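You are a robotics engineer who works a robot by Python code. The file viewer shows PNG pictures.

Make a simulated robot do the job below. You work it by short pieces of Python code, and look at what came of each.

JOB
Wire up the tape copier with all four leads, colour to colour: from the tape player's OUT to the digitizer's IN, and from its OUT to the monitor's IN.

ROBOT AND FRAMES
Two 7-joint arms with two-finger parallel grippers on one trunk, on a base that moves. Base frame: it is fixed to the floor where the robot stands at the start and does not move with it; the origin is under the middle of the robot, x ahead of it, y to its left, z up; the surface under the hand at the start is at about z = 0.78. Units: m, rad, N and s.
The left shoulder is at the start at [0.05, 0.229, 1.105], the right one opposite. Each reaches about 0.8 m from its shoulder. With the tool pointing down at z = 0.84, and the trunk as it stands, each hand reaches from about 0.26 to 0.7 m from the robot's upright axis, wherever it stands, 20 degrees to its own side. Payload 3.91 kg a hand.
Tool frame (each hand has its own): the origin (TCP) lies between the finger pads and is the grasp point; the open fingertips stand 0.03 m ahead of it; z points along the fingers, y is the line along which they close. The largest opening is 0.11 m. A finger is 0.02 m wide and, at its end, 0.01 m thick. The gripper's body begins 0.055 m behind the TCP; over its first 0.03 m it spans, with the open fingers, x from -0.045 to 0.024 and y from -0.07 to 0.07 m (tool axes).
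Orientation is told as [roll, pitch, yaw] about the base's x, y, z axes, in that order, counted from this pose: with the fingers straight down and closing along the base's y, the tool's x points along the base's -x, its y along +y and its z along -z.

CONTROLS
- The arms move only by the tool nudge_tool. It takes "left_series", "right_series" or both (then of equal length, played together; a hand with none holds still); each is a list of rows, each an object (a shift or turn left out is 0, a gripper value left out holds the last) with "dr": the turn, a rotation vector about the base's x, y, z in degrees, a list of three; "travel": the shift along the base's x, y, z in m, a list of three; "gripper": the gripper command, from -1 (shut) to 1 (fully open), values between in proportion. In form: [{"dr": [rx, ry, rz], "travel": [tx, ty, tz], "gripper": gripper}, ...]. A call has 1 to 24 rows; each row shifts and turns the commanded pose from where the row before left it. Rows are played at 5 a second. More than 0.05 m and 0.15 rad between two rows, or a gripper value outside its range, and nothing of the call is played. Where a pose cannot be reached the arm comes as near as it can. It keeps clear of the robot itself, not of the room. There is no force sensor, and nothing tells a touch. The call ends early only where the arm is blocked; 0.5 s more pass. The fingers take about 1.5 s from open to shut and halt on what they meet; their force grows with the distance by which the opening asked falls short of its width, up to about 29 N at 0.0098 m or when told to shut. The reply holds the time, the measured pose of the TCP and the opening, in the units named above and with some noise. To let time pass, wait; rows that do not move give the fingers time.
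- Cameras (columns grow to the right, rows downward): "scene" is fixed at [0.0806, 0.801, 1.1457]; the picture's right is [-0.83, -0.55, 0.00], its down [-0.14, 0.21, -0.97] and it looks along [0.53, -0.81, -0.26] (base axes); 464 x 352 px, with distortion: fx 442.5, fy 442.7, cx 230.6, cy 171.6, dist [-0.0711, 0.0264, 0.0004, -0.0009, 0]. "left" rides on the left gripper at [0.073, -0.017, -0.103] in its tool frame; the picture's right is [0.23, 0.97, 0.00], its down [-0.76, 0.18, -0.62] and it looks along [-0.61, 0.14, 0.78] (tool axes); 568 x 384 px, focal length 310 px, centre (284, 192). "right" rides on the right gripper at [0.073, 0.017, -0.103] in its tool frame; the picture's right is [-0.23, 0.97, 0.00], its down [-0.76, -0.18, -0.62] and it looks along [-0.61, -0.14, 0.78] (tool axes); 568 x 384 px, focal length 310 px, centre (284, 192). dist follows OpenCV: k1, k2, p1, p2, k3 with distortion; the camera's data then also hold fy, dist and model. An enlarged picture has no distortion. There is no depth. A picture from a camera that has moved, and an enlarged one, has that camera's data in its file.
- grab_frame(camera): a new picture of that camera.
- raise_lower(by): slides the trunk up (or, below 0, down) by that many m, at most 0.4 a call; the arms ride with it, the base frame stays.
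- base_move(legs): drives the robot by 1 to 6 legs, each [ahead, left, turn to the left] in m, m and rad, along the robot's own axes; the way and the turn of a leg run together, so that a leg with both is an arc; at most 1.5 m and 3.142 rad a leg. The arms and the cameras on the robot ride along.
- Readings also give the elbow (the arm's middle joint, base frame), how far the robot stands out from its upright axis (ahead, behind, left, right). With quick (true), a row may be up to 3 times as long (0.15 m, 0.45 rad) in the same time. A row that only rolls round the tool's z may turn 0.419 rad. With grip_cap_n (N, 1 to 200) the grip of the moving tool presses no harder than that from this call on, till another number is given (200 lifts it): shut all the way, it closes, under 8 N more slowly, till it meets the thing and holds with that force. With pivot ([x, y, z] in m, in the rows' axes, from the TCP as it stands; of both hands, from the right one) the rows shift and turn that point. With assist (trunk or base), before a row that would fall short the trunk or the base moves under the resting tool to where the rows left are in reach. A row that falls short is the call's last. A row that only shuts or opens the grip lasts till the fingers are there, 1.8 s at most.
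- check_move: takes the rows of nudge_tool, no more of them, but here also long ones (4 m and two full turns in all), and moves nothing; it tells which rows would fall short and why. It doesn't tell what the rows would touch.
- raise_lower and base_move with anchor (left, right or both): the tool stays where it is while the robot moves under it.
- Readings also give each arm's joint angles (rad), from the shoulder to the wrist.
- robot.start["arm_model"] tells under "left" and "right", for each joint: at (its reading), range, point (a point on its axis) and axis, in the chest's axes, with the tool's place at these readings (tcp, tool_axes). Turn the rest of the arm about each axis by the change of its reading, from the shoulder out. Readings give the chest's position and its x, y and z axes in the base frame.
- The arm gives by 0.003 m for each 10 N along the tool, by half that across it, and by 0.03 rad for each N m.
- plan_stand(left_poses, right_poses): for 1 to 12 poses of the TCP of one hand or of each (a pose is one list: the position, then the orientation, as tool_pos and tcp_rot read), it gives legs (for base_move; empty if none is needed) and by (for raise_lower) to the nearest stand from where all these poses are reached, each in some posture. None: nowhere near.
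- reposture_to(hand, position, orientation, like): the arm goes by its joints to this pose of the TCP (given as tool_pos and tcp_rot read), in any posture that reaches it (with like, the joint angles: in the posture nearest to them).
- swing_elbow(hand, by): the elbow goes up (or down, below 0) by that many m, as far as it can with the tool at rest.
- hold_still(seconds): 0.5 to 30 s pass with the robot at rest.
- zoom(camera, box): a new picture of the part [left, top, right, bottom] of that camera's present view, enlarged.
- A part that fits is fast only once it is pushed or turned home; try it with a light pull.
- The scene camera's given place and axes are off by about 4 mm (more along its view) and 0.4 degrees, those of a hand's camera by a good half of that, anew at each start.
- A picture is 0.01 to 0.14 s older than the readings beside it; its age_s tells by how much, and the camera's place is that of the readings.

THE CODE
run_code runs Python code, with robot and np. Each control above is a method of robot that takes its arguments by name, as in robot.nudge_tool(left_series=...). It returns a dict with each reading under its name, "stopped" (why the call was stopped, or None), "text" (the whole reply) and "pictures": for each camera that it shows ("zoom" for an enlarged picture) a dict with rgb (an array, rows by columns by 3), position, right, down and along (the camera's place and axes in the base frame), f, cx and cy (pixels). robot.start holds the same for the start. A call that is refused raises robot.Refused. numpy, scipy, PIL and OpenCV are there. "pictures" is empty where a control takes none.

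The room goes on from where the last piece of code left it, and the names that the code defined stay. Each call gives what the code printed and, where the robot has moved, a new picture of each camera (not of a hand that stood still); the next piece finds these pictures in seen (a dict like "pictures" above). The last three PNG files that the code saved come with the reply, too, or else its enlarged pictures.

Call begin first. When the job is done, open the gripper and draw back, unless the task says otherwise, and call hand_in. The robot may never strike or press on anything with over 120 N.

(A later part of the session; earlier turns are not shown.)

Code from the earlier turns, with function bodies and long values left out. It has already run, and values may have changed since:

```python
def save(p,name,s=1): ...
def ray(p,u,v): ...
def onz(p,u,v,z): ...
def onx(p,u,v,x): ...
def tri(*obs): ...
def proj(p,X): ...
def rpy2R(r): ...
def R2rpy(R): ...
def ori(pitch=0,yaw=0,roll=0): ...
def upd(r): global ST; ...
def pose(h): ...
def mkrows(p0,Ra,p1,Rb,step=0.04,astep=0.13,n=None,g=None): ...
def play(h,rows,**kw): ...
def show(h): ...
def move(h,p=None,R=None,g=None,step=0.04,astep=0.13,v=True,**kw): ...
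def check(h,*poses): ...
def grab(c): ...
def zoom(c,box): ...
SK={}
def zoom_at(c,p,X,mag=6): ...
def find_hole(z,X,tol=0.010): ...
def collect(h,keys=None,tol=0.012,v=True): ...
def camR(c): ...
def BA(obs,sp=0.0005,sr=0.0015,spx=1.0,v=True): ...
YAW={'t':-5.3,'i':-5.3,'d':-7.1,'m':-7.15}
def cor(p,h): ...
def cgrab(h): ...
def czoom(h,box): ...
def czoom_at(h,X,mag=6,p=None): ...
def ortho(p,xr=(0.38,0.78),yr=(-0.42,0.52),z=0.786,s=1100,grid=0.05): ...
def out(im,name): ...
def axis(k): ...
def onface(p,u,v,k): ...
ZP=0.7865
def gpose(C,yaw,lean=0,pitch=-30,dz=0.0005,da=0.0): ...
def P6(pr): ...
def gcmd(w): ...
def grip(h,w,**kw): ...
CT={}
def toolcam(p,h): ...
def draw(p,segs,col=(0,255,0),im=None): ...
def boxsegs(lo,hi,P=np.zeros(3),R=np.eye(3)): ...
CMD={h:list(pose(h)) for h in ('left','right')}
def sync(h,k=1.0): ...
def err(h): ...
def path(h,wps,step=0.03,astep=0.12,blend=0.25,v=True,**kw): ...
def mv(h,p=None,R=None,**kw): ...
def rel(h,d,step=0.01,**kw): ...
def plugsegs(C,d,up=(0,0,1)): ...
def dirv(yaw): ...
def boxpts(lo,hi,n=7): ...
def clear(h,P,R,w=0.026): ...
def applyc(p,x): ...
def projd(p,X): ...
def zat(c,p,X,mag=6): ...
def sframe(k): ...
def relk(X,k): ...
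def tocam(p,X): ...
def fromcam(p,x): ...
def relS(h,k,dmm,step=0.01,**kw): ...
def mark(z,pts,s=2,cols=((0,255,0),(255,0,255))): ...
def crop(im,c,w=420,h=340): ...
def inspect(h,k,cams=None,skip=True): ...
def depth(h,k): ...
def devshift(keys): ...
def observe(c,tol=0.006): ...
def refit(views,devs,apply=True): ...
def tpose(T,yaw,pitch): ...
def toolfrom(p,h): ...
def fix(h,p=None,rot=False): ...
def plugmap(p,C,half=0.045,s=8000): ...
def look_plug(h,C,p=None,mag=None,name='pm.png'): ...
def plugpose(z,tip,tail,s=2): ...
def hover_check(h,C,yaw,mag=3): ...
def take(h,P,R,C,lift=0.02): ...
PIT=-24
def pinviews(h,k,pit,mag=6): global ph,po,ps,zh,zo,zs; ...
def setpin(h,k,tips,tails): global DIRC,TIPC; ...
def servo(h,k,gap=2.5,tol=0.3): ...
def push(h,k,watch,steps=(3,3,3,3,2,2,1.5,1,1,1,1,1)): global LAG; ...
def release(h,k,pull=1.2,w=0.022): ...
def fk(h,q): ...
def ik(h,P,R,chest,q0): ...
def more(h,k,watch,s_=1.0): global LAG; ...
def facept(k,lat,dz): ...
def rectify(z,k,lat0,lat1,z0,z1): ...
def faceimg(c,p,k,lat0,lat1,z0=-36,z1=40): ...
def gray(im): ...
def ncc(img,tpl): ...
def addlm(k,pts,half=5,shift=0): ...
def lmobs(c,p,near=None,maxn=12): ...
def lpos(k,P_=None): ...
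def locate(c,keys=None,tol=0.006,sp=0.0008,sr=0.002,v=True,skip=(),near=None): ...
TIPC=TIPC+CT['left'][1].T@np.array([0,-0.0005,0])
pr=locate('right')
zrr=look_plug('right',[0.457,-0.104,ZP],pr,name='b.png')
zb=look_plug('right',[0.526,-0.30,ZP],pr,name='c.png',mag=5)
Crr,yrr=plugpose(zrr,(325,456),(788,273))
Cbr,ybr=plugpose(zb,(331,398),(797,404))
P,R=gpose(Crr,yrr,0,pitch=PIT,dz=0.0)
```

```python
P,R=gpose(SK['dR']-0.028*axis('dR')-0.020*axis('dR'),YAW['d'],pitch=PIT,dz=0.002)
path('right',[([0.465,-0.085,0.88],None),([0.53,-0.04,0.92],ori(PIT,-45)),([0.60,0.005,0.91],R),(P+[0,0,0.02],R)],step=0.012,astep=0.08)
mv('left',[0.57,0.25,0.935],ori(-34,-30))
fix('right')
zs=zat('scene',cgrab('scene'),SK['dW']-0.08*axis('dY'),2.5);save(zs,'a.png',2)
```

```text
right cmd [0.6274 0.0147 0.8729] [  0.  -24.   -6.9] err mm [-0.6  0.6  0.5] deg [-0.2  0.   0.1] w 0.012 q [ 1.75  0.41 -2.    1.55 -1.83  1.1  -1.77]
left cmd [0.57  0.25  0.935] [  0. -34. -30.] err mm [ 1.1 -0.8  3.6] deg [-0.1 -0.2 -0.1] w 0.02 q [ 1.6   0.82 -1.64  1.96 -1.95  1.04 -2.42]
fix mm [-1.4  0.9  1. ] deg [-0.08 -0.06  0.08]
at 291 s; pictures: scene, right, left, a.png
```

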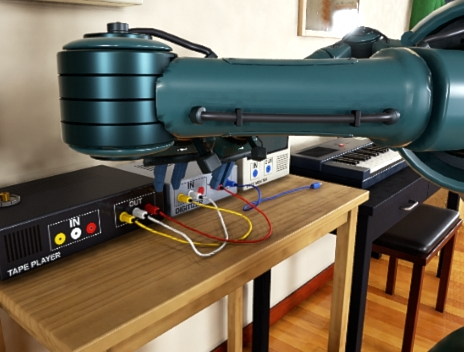

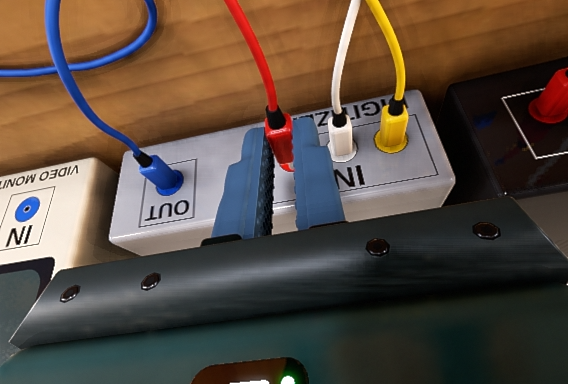

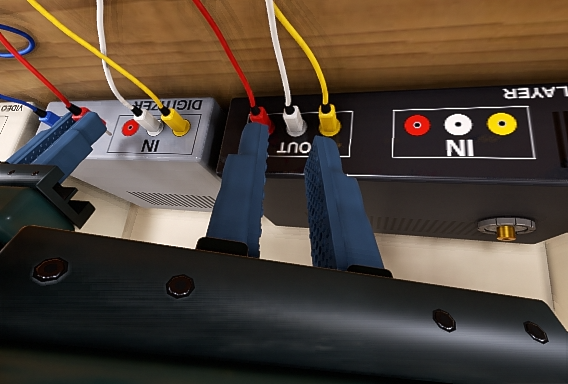

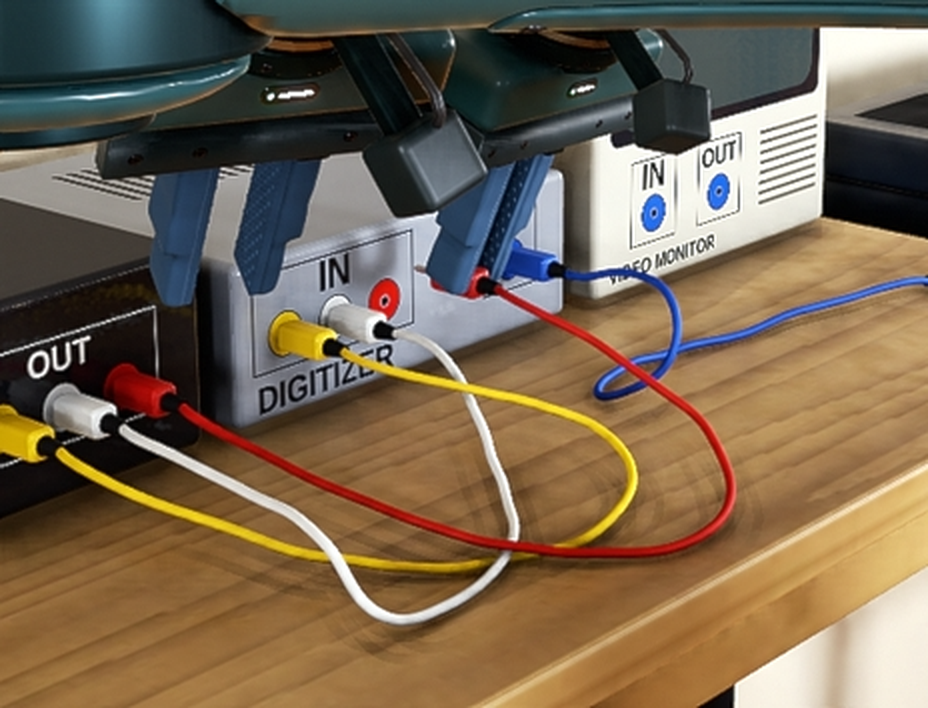

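```python
mv('right',P,R,step=0.007,blend=0)
pinviews('right','dR',PIT)
```

```text
right cmd [0.6274 0.0147 0.8529] [  0.  -24.   -6.9] err mm [ 0.3  0.7 -0.1] deg [-0.1  0.   0.2] w 0.012 q [ 1.71  0.4  -2.02  1.53 -1.86  1.07 -1.76]
scene ['iR', 'iW', 'iY', 'dR'] +0 marks corr [-0.1  0.1 -0.2  0.4  0.  -0.9] maxres 0.4
right ['mI'] +6 marks corr [-1.   0.5 -0.1 -0.3  1.2  0. ] maxres 1.7
left ['iR', 'iW', 'iY', 'dR'] +8 marks corr [-0.1  1.  -0.6 -1.3 -0.8  2. ] maxres 1.7
a.png tip [365. 326.] tail [567. 382.]
b.png tip [648. 596.] tail [ 389. -130.]
c.png tip [813. 582.] tail [319. 205.]
at 292 s; pictures: scene, right, a.png, b.png, c.png
```

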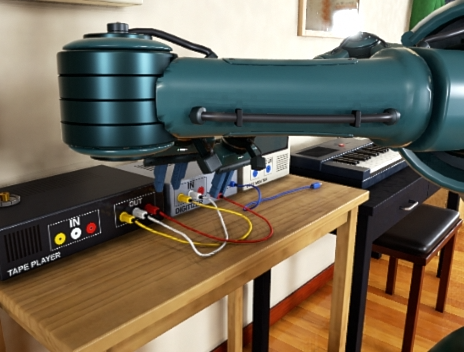

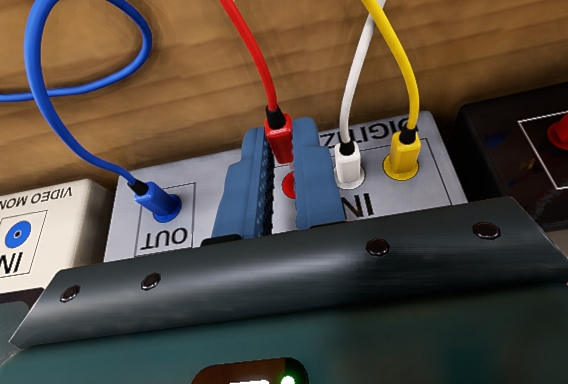

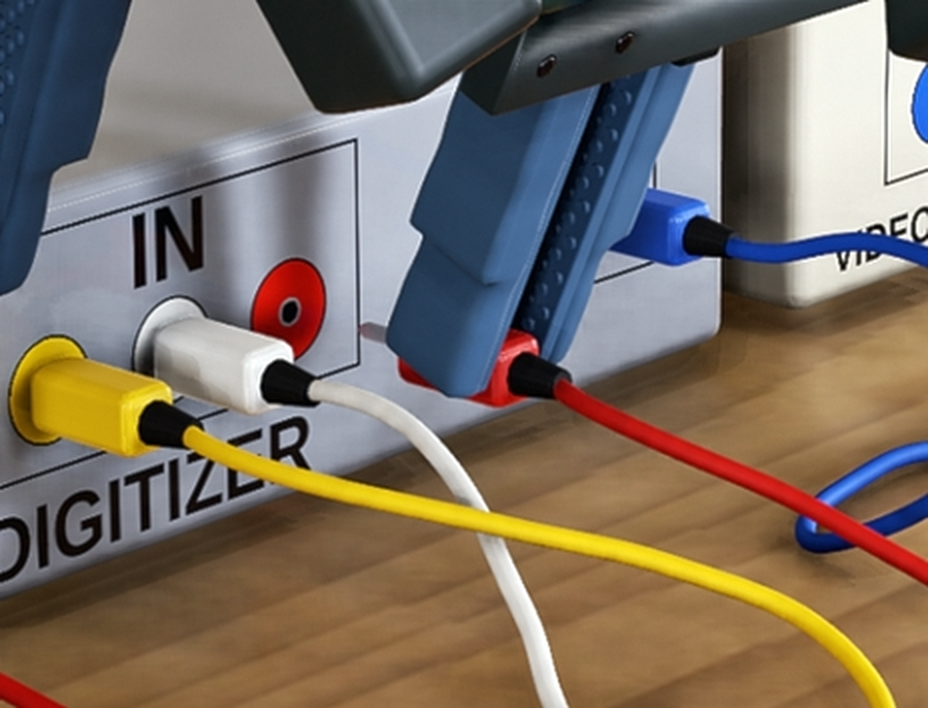

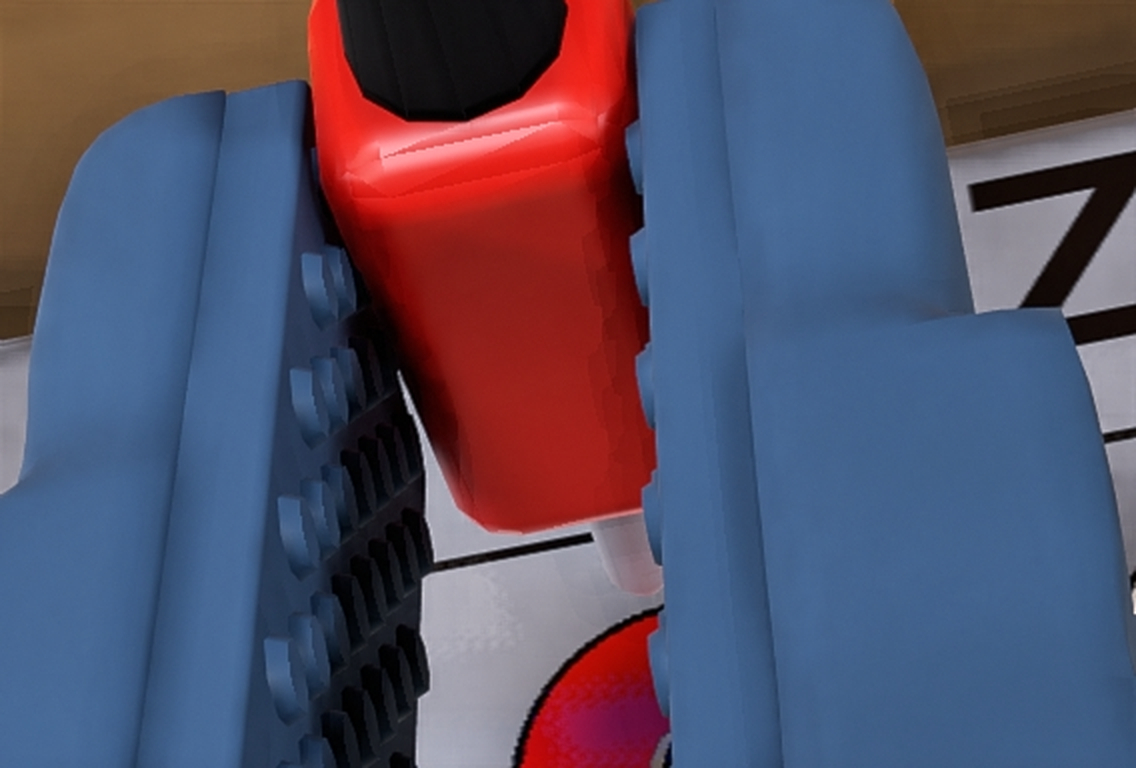

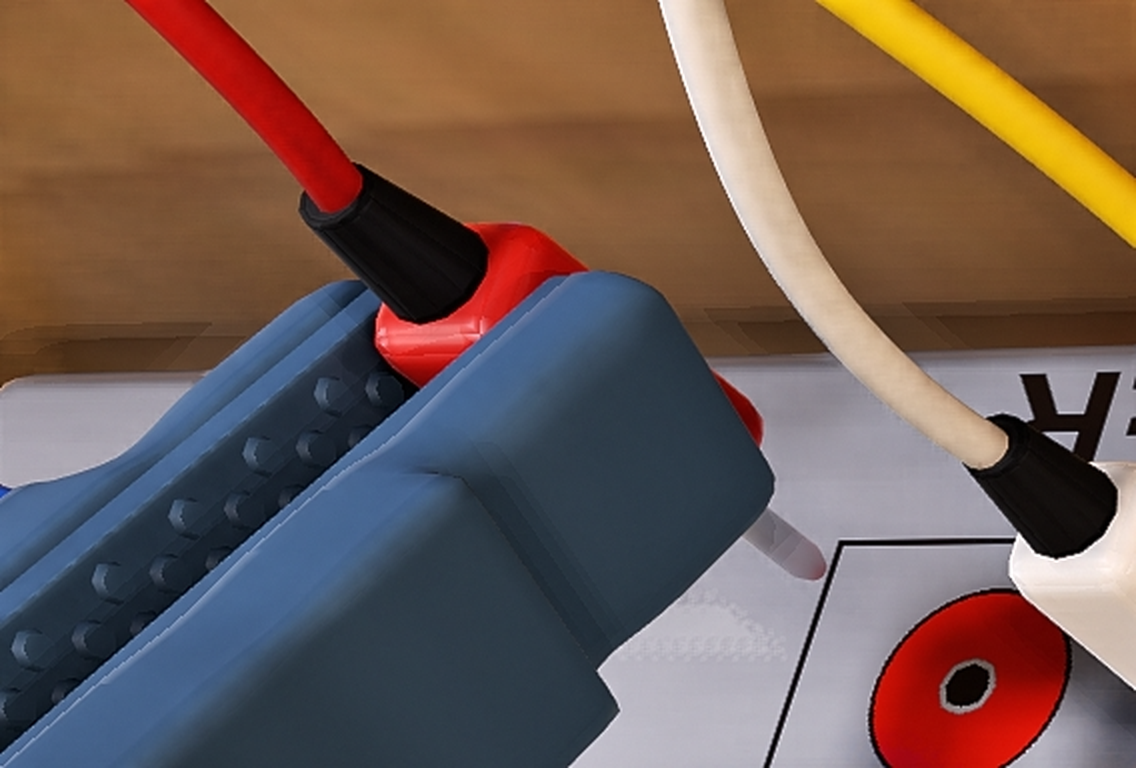

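```python
setpin('right','dR',dict(s=(361,330),h=(641,576),o=(818,571)),dict(s=(561,385),o=(331,194)))
servo('right','dR',tol=0.5)
```

```text
tip [-19.87   0.27   0.34] [0.49 0.27 0.25] tail [-75.05   4.68   2.79] [0.1 0.1] len 0.0554 yaw,up -4.58 -2.55
tip in tool [-0.0253 -0.0002  0.0437]
[-6.71 -0.52 -0.66]
[-1.75 -0.47  0.33]
right [] +7 marks corr [-1.1  0.5 -1.1  0.6  4.1  1.6] maxres 2.2
tip rel dR [-1.75 -0.47  0.33]
at 293 s; pictures: scene, right, insp.png
```

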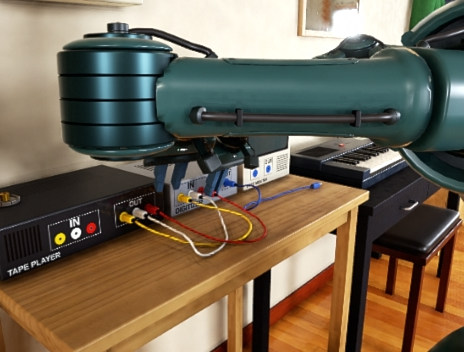

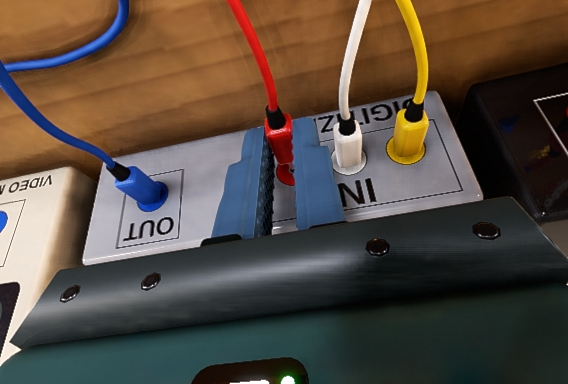

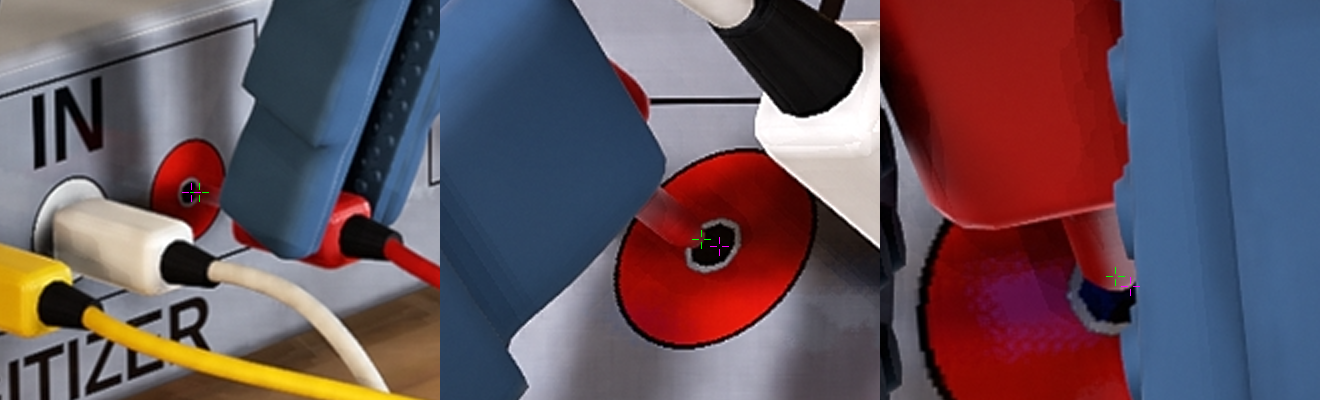

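```python
TIPC=TIPC+CT['right'][1].T@(CMD['right'][1].T@(sframe('dR')@np.array([0,0.0007,-0.0003])))
def markshift():
    p=cgrab('scene');o=[]
    for l,z,uv in lmobs('scene',p,'dW',3):
        if l['k']=='dW': o.append((uv-proj(z,lpos(l)))*((lpos(l)-z['position'])@z['along'])/z['f']*1000)
    return np.round(np.mean(o,0),1) if o else None
print(markshift())
push('right','dR',['iR'],steps=(3,3,3,2,2,1.5,1,1,1,1,1))
print(markshift())
```

```text
[-0.4  0.2]
cmd 1.2 [ 1.66 -0.23  0.09] lag -0.4 dev 0.0
cmd 4.2 [ 3.45  0.32 -0.45] lag 0.8 dev 0.0
cmd 7.2 [ 6.81  0.36 -0.58] lag 0.4 dev 0.0
cmd 9.2 [ 8.11  0.33 -0.57] lag 1.1 dev 0.0
cmd 11.2 [ 8.81  0.36 -0.61] lag 2.4 dev 0.0
cmd 12.7 [ 9.3   0.35 -0.59] lag 3.4 dev 0.0
cmd 13.7 [10.07  0.36 -0.61] lag 3.7 dev 0.0
cmd 14.7 [10.42  0.38 -0.59] lag 4.3 dev 0.0
cmd 15.7 [13.48  0.35 -0.61] lag 2.3 dev 0.0
cmd 16.7 [13.91  0.35 -0.6 ] lag 2.8 dev 0.0
cmd 17.7 [14.51  0.39 -0.61] lag 3.2 dev 0.0
right [] +6 marks corr [-1.2  0.4 -0.3 -0.2 -0.7  1.3] maxres 1.2
tip rel dR [14.51  0.39 -0.61]
[-0.4  0.3]
at 299 s; pictures: scene, right, insp.png
```

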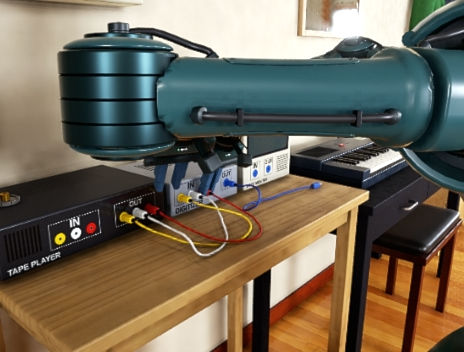

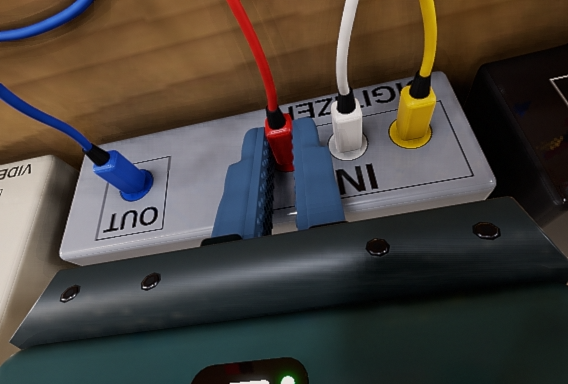

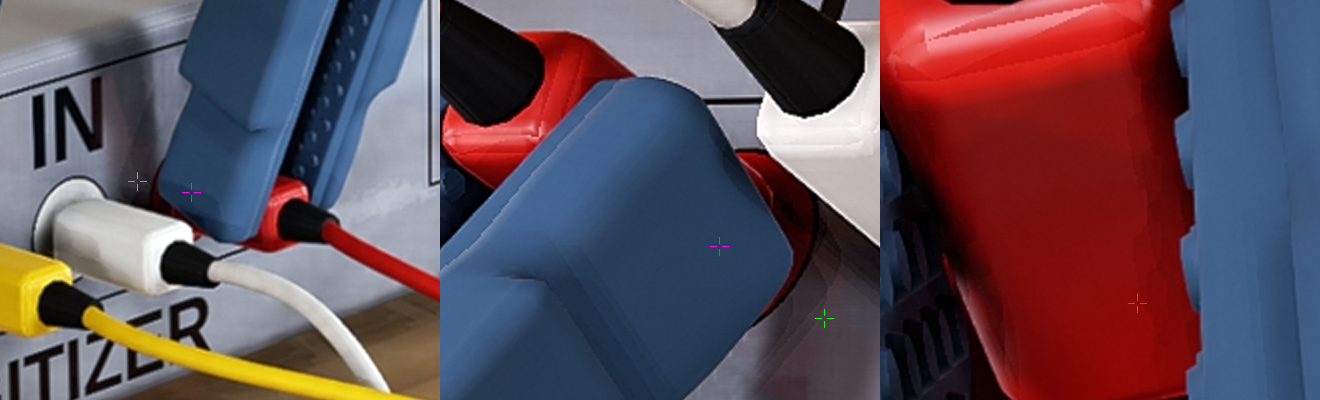

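```python
more('right','dR',['iR']);print(markshift())
release('right','dR',w=0.020)
```

```text
[14.5   0.37 -0.63] lag 4.2 {'iR': [0.1, -0.0]}
[-0.4  0.3]
after light pull [14.5   0.37 -0.53]
right width 0.015
right width 0.0198
right cmd [0.6505 0.012  0.8882] [  0.  -24.   -6.9] err mm [2.3 0.7 0.4] deg [-0.1  0.2  0. ] w 0.0198 q [ 1.76  0.38 -2.    1.43 -1.75  1.09 -1.89]
at 303 s; pictures: scene, right, a.png
```

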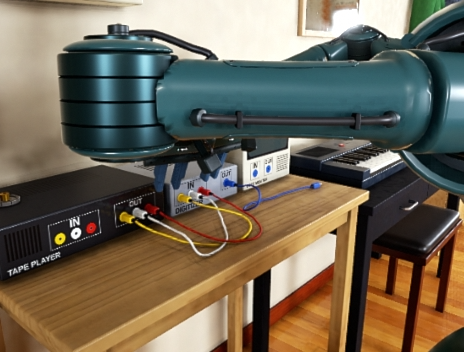

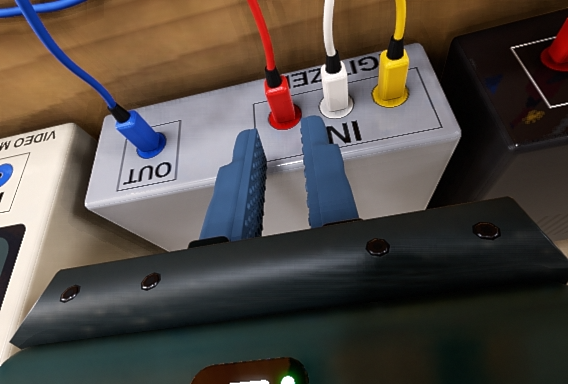

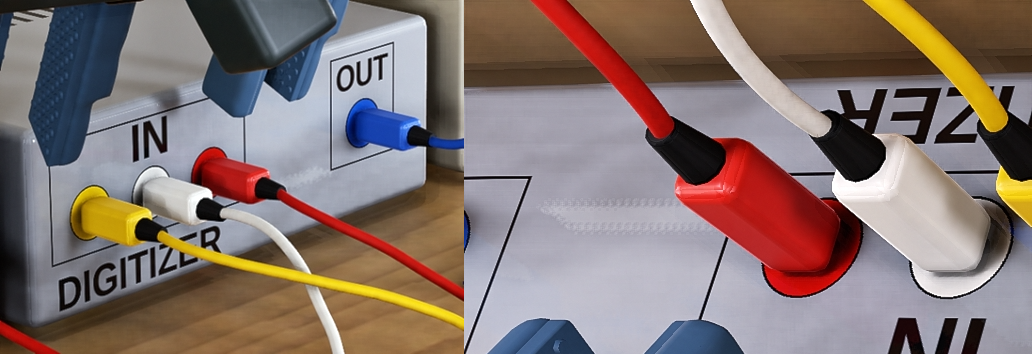

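```python
PIT=-31
path('right',[([0.61,0.0,0.94],None),([0.54,-0.20,0.93],ori(-25,-30))])
pr=locate('right');fix('right',pr)
zb=look_plug('right',Cbr,pr,name='c.png',mag=4)
P,R=gpose(Cbr,ybr,0,pitch=PIT,dz=0.0003)
print(clear('right',P,R,0.026));gi=gpose(SK['mI']-0.014*axis('mI'),YAW['m'],pitch=PIT);print(clear('right',*gi))
check('right',(P+[0,0,0.08],R),(P,R),([0.55,-0.24,0.9],ori(PIT,-50)),gi)
```

```text
right cmd [ 0.54 -0.2   0.93] [  0. -25. -30.] err mm [1.1 1.5 0.6] deg [-0.1 -0.1  0.1] w 0.0198 q [ 2.03  1.05 -2.13  1.99 -1.88  1.28 -1.65]
right ['mI'] +7 marks corr [ 0.2 -0.1 -0.6  0.7  0.1  0.3] maxres 0.9
fix mm [0.6 1.4 1.1] deg [0.01 0.02 0.18]
{'body': (39.1, 'mon'), 'wrist': (53.7, 'mon'), 'cam': (55.9, 'mon'), 'fing': (2.1, 'table')}
{'body': (19.2, 'mon'), 'wrist': (34.7, 'mon'), 'cam': (96.8, 'table'), 'fing': (5.4, 'mon')}
every row is in reach
at 306 s; pictures: scene, right, c.png
```

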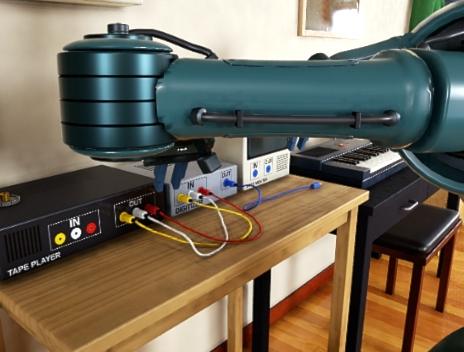

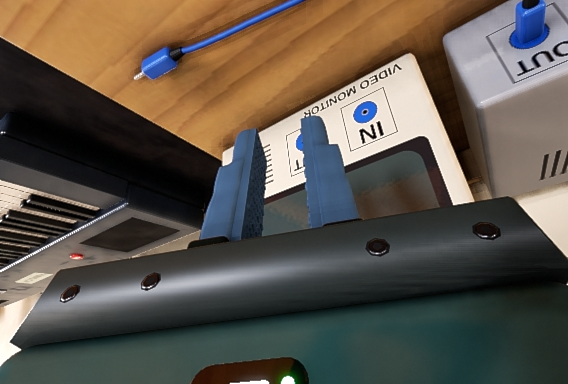

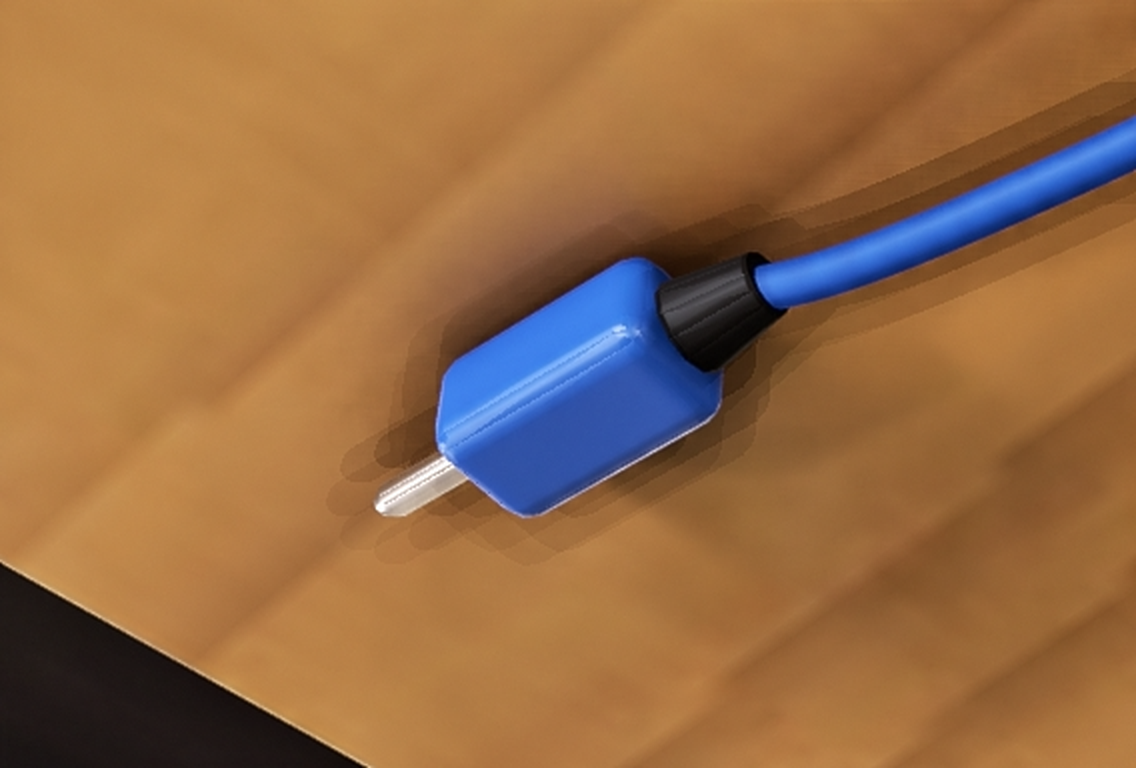

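```python
Cbr,ybr=plugpose(zb,(380,510),(771,285))
P,R=gpose(Cbr,ybr,0,pitch=PIT,dz=0.0002)
grip('right',0.026)
path('right',[([0.52,-0.26,0.92],ori(PIT,-70)),(P+[-0.005,0,0.07],R),(P+[0,0,0.022],R)],step=0.02)
z=hover_check('right',Cbr,ybr)
```

```text
C [ 0.5286 -0.2992  0.7865] yaw -105.0 len 0.0518
right width 0.0256
right cmd [ 0.5326 -0.2843  0.8344] [   0.  -31. -105.] err mm [-1.2 -2.1 -0. ] deg [ 0.3  0.2 -0.1] w 0.0256 q [ 1.74  0.85 -2.18  1.52 -1.76  1.53 -0.62]
right no landmarks
fix mm [-1.6 -2.3 -1.1] deg [ 0.12  0.16 -0.01]
at 310 s; pictures: scene, right, a.png
```

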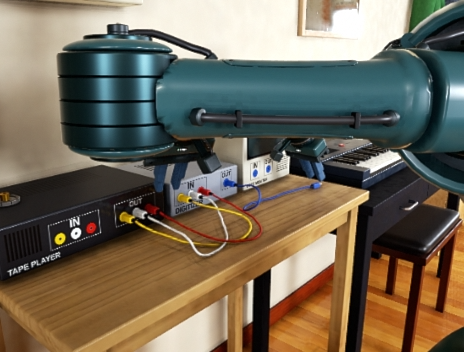

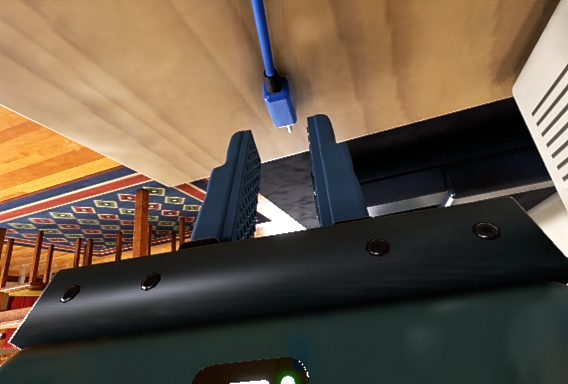

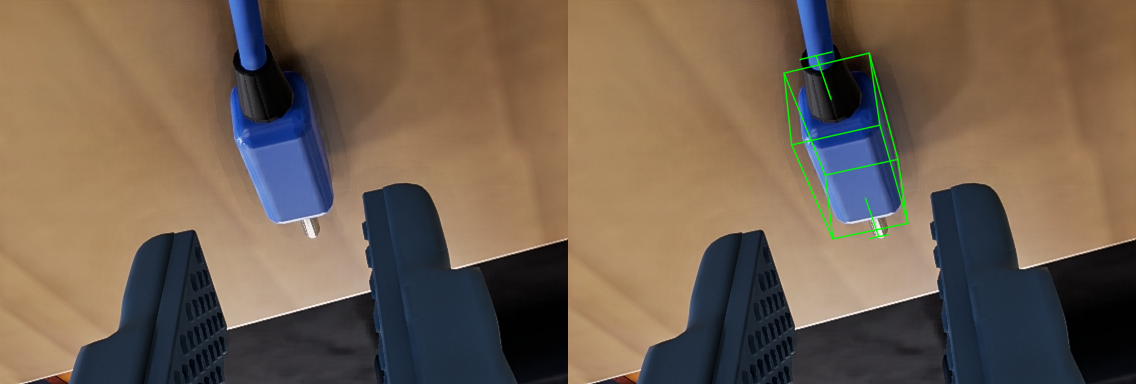

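```python
take('right',P+0.0004*R[:,1],R,Cbr)
```

```text
right cmd [ 0.533  -0.2844  0.8124] [   0.  -31. -105.] err mm [ 4.3 -1.5  1. ] deg [0.2 0.2 0.1] w 0.0256 q [ 1.69  0.82 -2.18  1.47 -1.76  1.5  -0.62]
right width 0.0164
right width 0.0119
right cmd [ 0.533  -0.2844  0.8324] [   0.  -31. -105.] err mm [ 2.1  2.4 -0.9] deg [ 0.  -0.1  0. ] w 0.0119 q [ 1.73  0.84 -2.17  1.51 -1.76  1.53 -0.62]
at 313 s; pictures: scene, right, a.png, b.png
```

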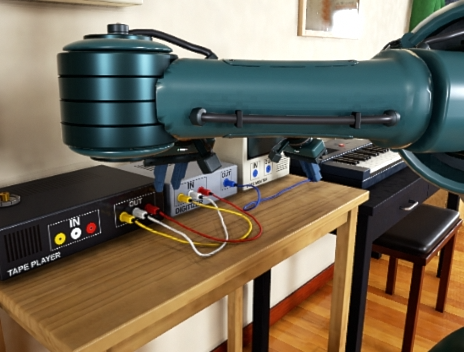

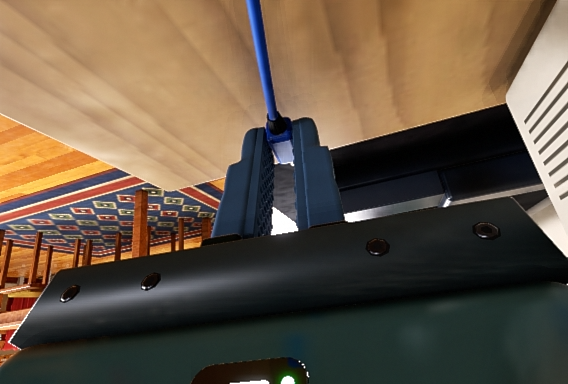

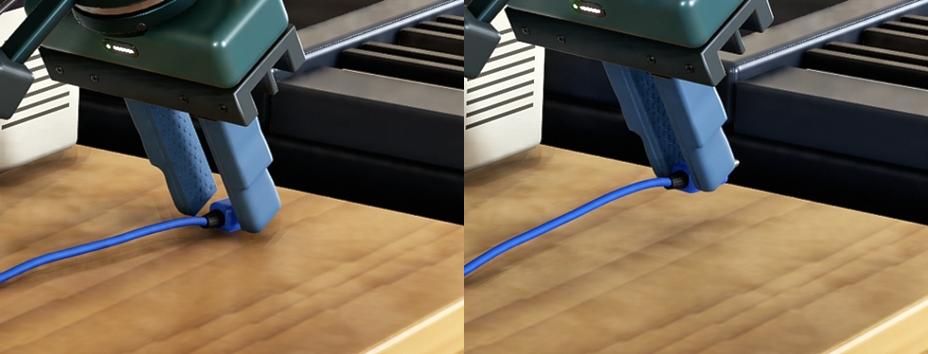

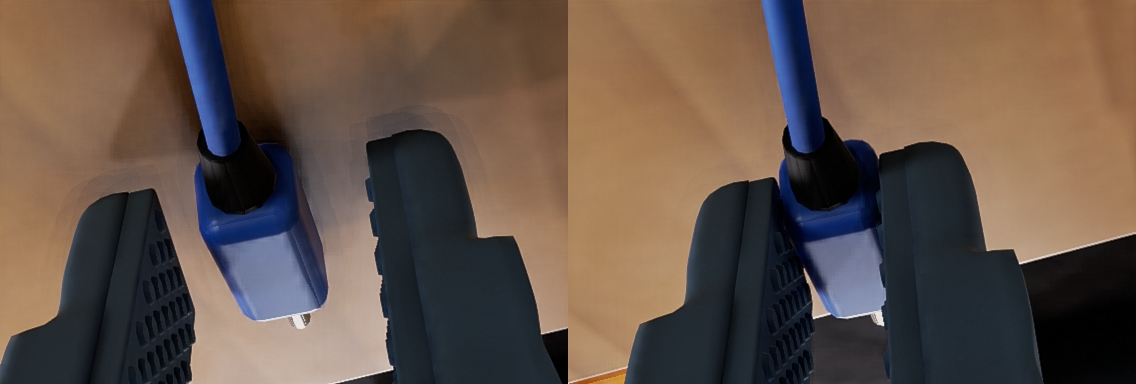

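```python
P,R=gpose(SK['mI']-0.028*axis('mI')-0.030*axis('mI'),YAW['m'],pitch=PIT,dz=0.001)
path('right',[([0.53,-0.275,0.875],None),([0.545,-0.24,0.89],ori(PIT,-55)),([0.57,-0.195,0.88],R),(P,R)],step=0.012,astep=0.08)
check('left',([0.54,0.03,0.96],ori(-30,-30)))
mv('left',[0.54,0.03,0.96],ori(-30,-30))
pinviews('right','mI',PIT)
```

```text
right cmd [ 0.5878 -0.1888  0.8503] [  0.  -31.   -7.2] err mm [ 5.3  0.3 -1.1] deg [0.  0.2 0.2] w 0.0119 q [ 1.82  1.   -2.18  1.83 -2.09  0.88 -1.93]
every row is in reach
left cmd [0.54 0.03 0.96] [ -0. -30. -30.] err mm [-0.4  0.2 -1.6] deg [ 0.1  0.2 -0.1] w 0.02 q [ 1.66  0.14 -1.59  1.64 -1.93  1.27 -2.1 ]
scene ['iR', 'iW', 'iY', 'mI'] +0 marks corr [ 0.1  0.   0.2  0.  -0.2 -0.3] maxres 0.3
right ['mO'] +4 marks corr [ 0.2  1.2 -0.6 -1.5  0.7 -0.5] maxres 0.5
left ['mI'] +8 marks corr [-0.   0.3  0.4 -0.6 -0.1  0.1] maxres 0.5
a.png tip [367. 338.] tail [562. 381.]
b.png tip [639. 557.] tail [395. -43.]
c.png tip [790. 594.] tail [354. 179.]
at 322 s; pictures: scene, right, left, a.png, b.png, c.png
```

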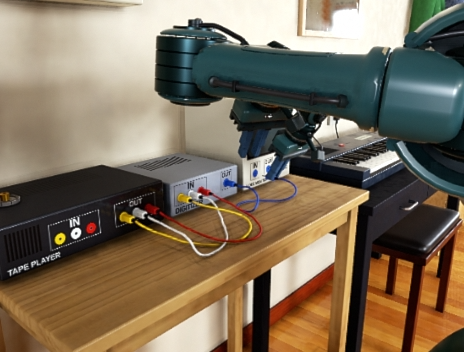

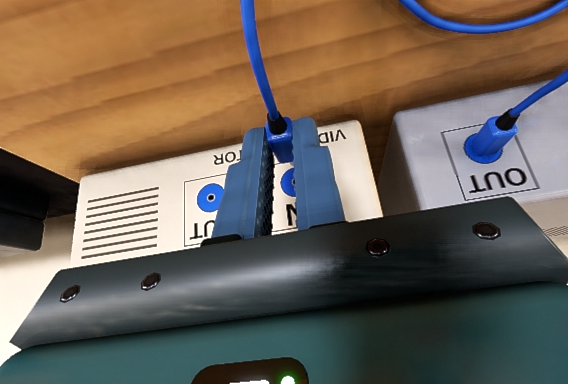

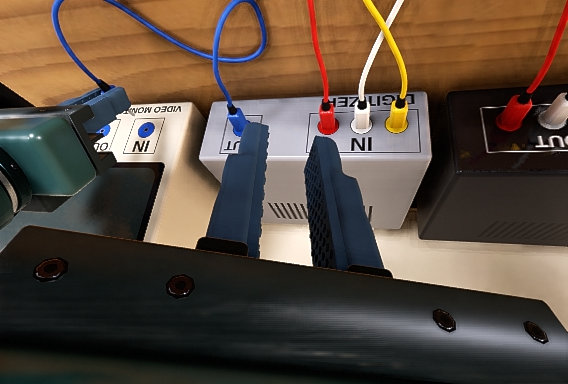

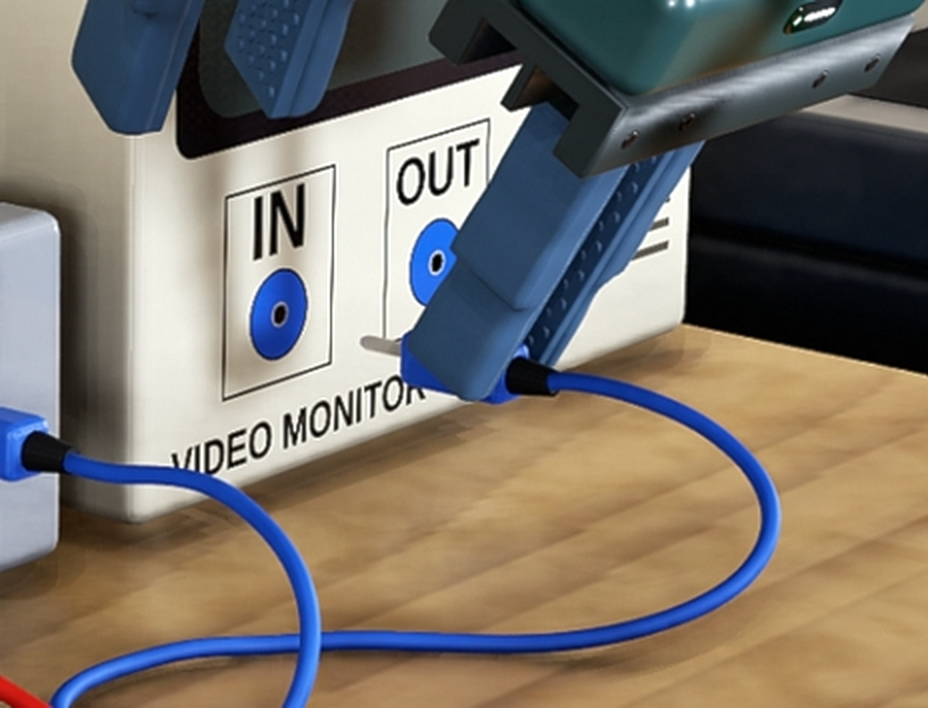

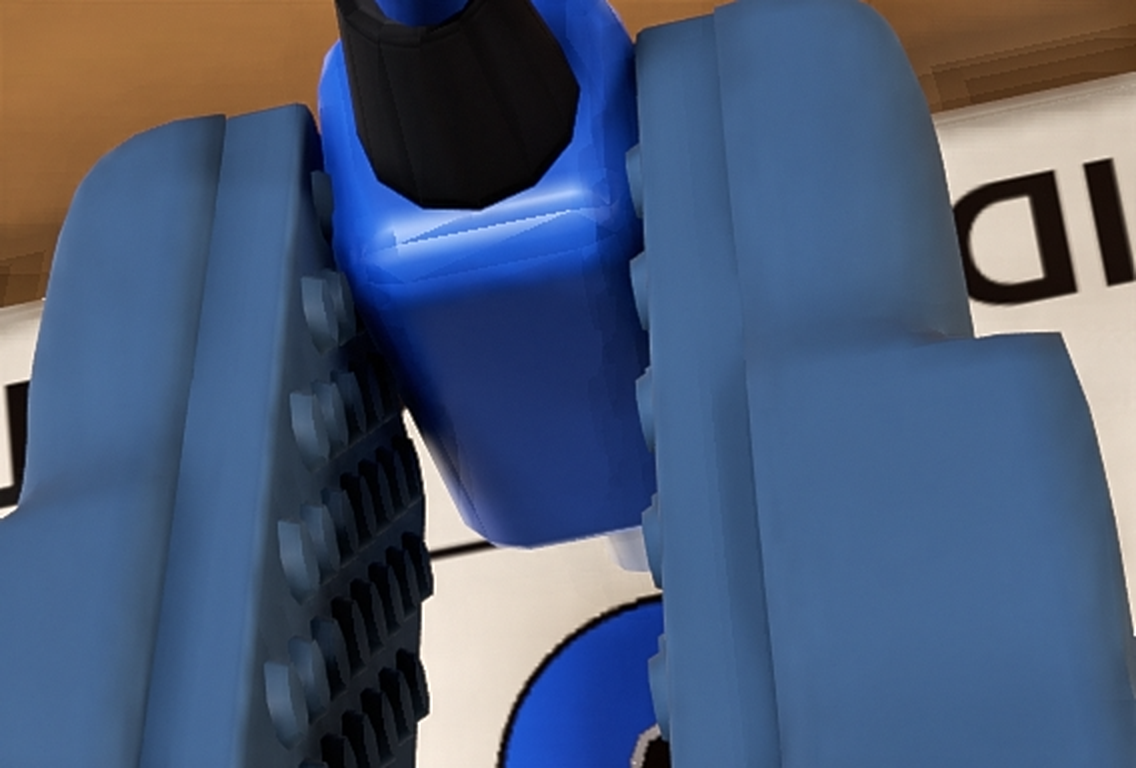

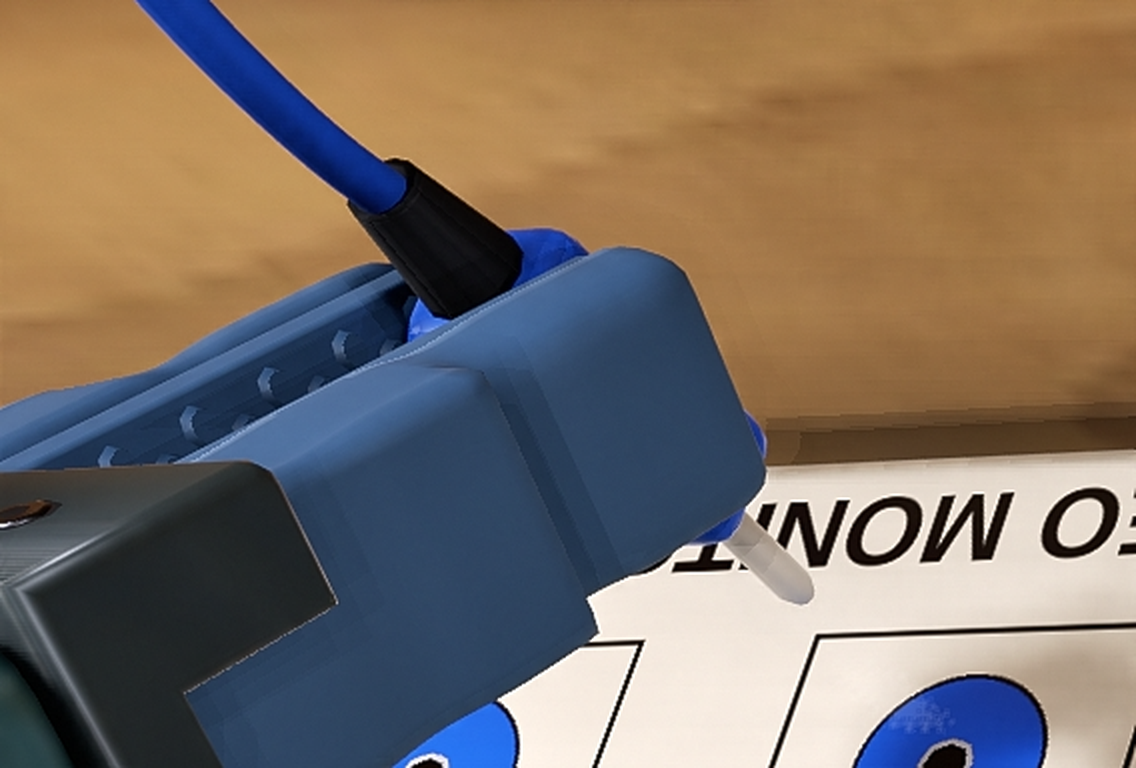

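```python
setpin('right','mI',dict(s=(361,341),h=(641,553),o=(805,595)),dict(s=(554,381),o=(381,185)))
servo('right','mI',tol=0.5)
```

```text
tip [-24.19   1.82  -1.39] [0.11 0.03 0.13] tail [-77.41   3.86   0.11] [0.02 0.02] len 0.0533 yaw,up -2.2 -1.61
tip in tool [-0.0244 -0.      0.047 ]
[-7.14 -0.02  0.8 ]
[-1.75  0.96 -0.43]
[-3.39  1.37  0.53]
[-2.84 -0.86  0.5 ]
[-1.92 -0.43  0.55]
[-3.05 -0.23 -0.32]
right ['mO'] +3 marks corr [ 1.   1.5 -0.5 -1.3  1.6  0.5] maxres 0.6
tip rel mI [-3.05 -0.23 -0.32]
at 326 s; pictures: scene, right, insp.png
```

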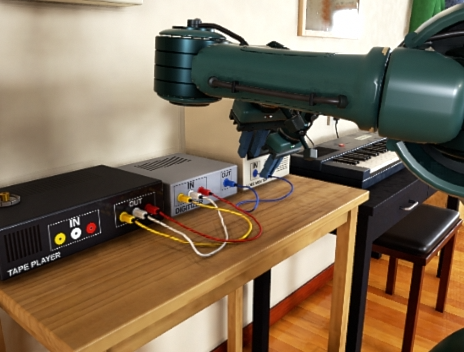

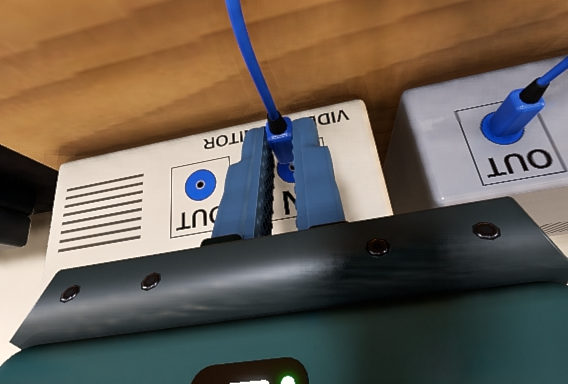

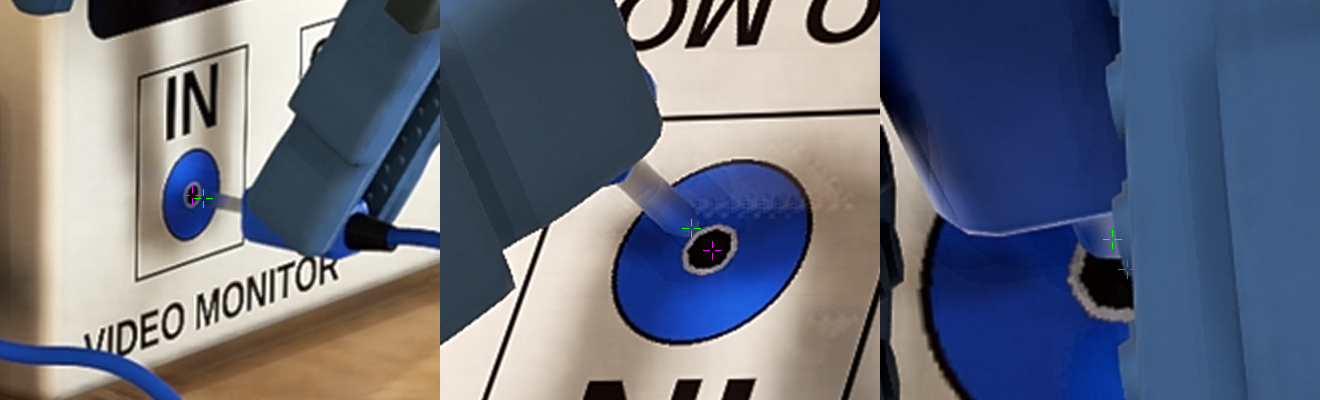

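```python
TIPC=TIPC+CT['right'][1].T@(CMD['right'][1].T@(sframe('mI')@np.array([0,0.0003,0])))
def monshift():
    p=cgrab('left');o=[]
    for l,z,uv in lmobs('left',p,'mI',5):
        if l['k']=='mI': o.append((uv-proj(z,lpos(l)))*((lpos(l)-z['position'])@z['along'])/z['f']*1000)
    return np.round(np.mean(o,0),1) if o else None
print(monshift())
push('right','mI',['iR'],steps=(4,3,3,2,2,1.5,1,1,1,1,1))
print(monshift())
```

```text
[-0.1  0. ]
cmd 1.0 [ 0.25  0.2  -0.05] lag 0.7 dev 0.0
cmd 4.0 [ 3.46  0.12 -0.21] lag 0.5 dev 0.0
cmd 7.0 [ 6.18  0.11 -0.2 ] lag 0.8 dev 0.0
cmd 9.0 [ 7.37  0.12 -0.18] lag 1.6 dev 0.0
cmd 11.0 [ 7.86  0.06 -0.21] lag 3.1 dev 0.0
cmd 12.4 [ 8.71  0.06 -0.23] lag 3.7 dev 0.0
cmd 13.4 [ 9.1   0.2  -0.19] lag 4.4 dev 0.0
cmd 14.4 [ 9.63  0.18 -0.2 ] lag 4.8 dev 0.0
cmd 15.4 [12.23  0.15 -0.2 ] lag 3.2 dev 0.0
cmd 16.4 [12.99  0.16 -0.26] lag 3.5 dev 0.0
cmd 17.4 [13.14  0.18 -0.26] lag 4.3 dev 0.0
right ['mO'] +4 marks corr [ 0.1  0.1 -1.1 -0.2  0.3  1. ] maxres 1.0
tip rel mI [13.14  0.18 -0.26]
[0.4 0.1]
at 332 s; pictures: scene, right, insp.png
```

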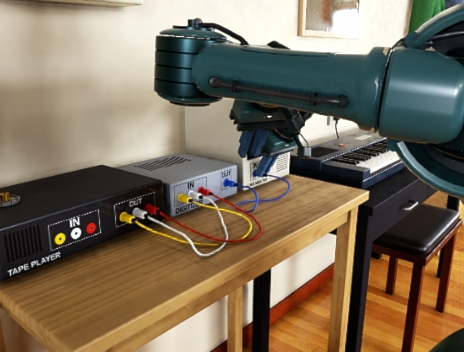

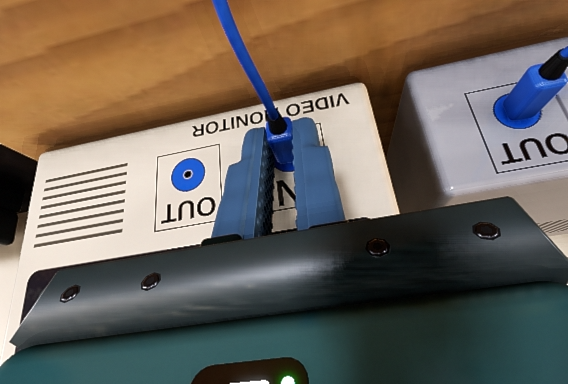

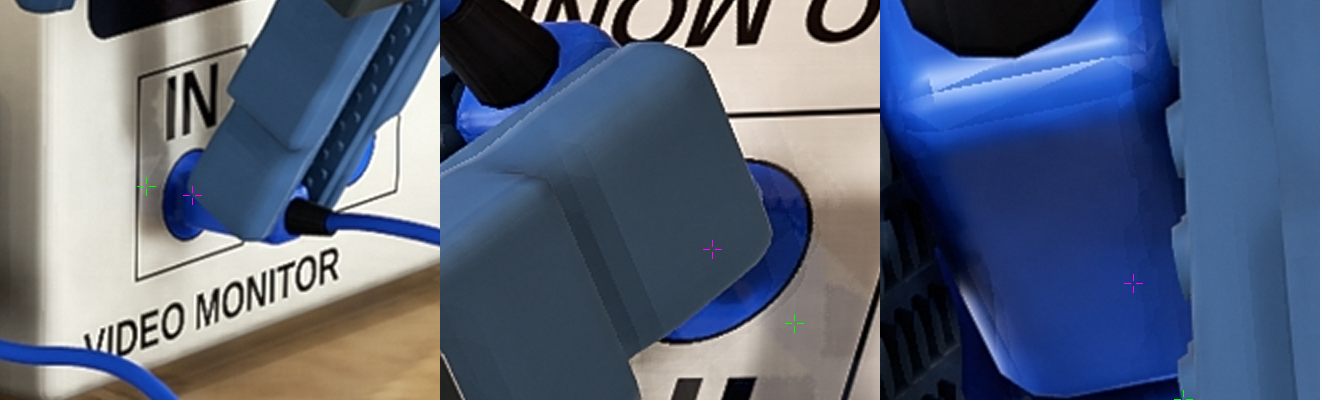

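```python
for i in range(3):
    d0=depth('right','mI')[0];more('right','mI',['iR']);print(monshift())
    if LAG>5.6: break
```

```text
[14.08  0.14 -0.25] lag 4.4 {'iR': [0.1, -0.0]}
[0.5 0.1]
[14.09  0.14 -0.25] lag 5.4 {'iR': [0.1, -0.0]}
[0.4 0.2]
[14.09  0.16 -0.25] lag 6.4 {'iR': [0.1, -0.0]}
[0.3 0.2]
at 333 s; pictures: scene, 4164_zoom.png, 4165_zoom.png, 4166_zoom.png
```

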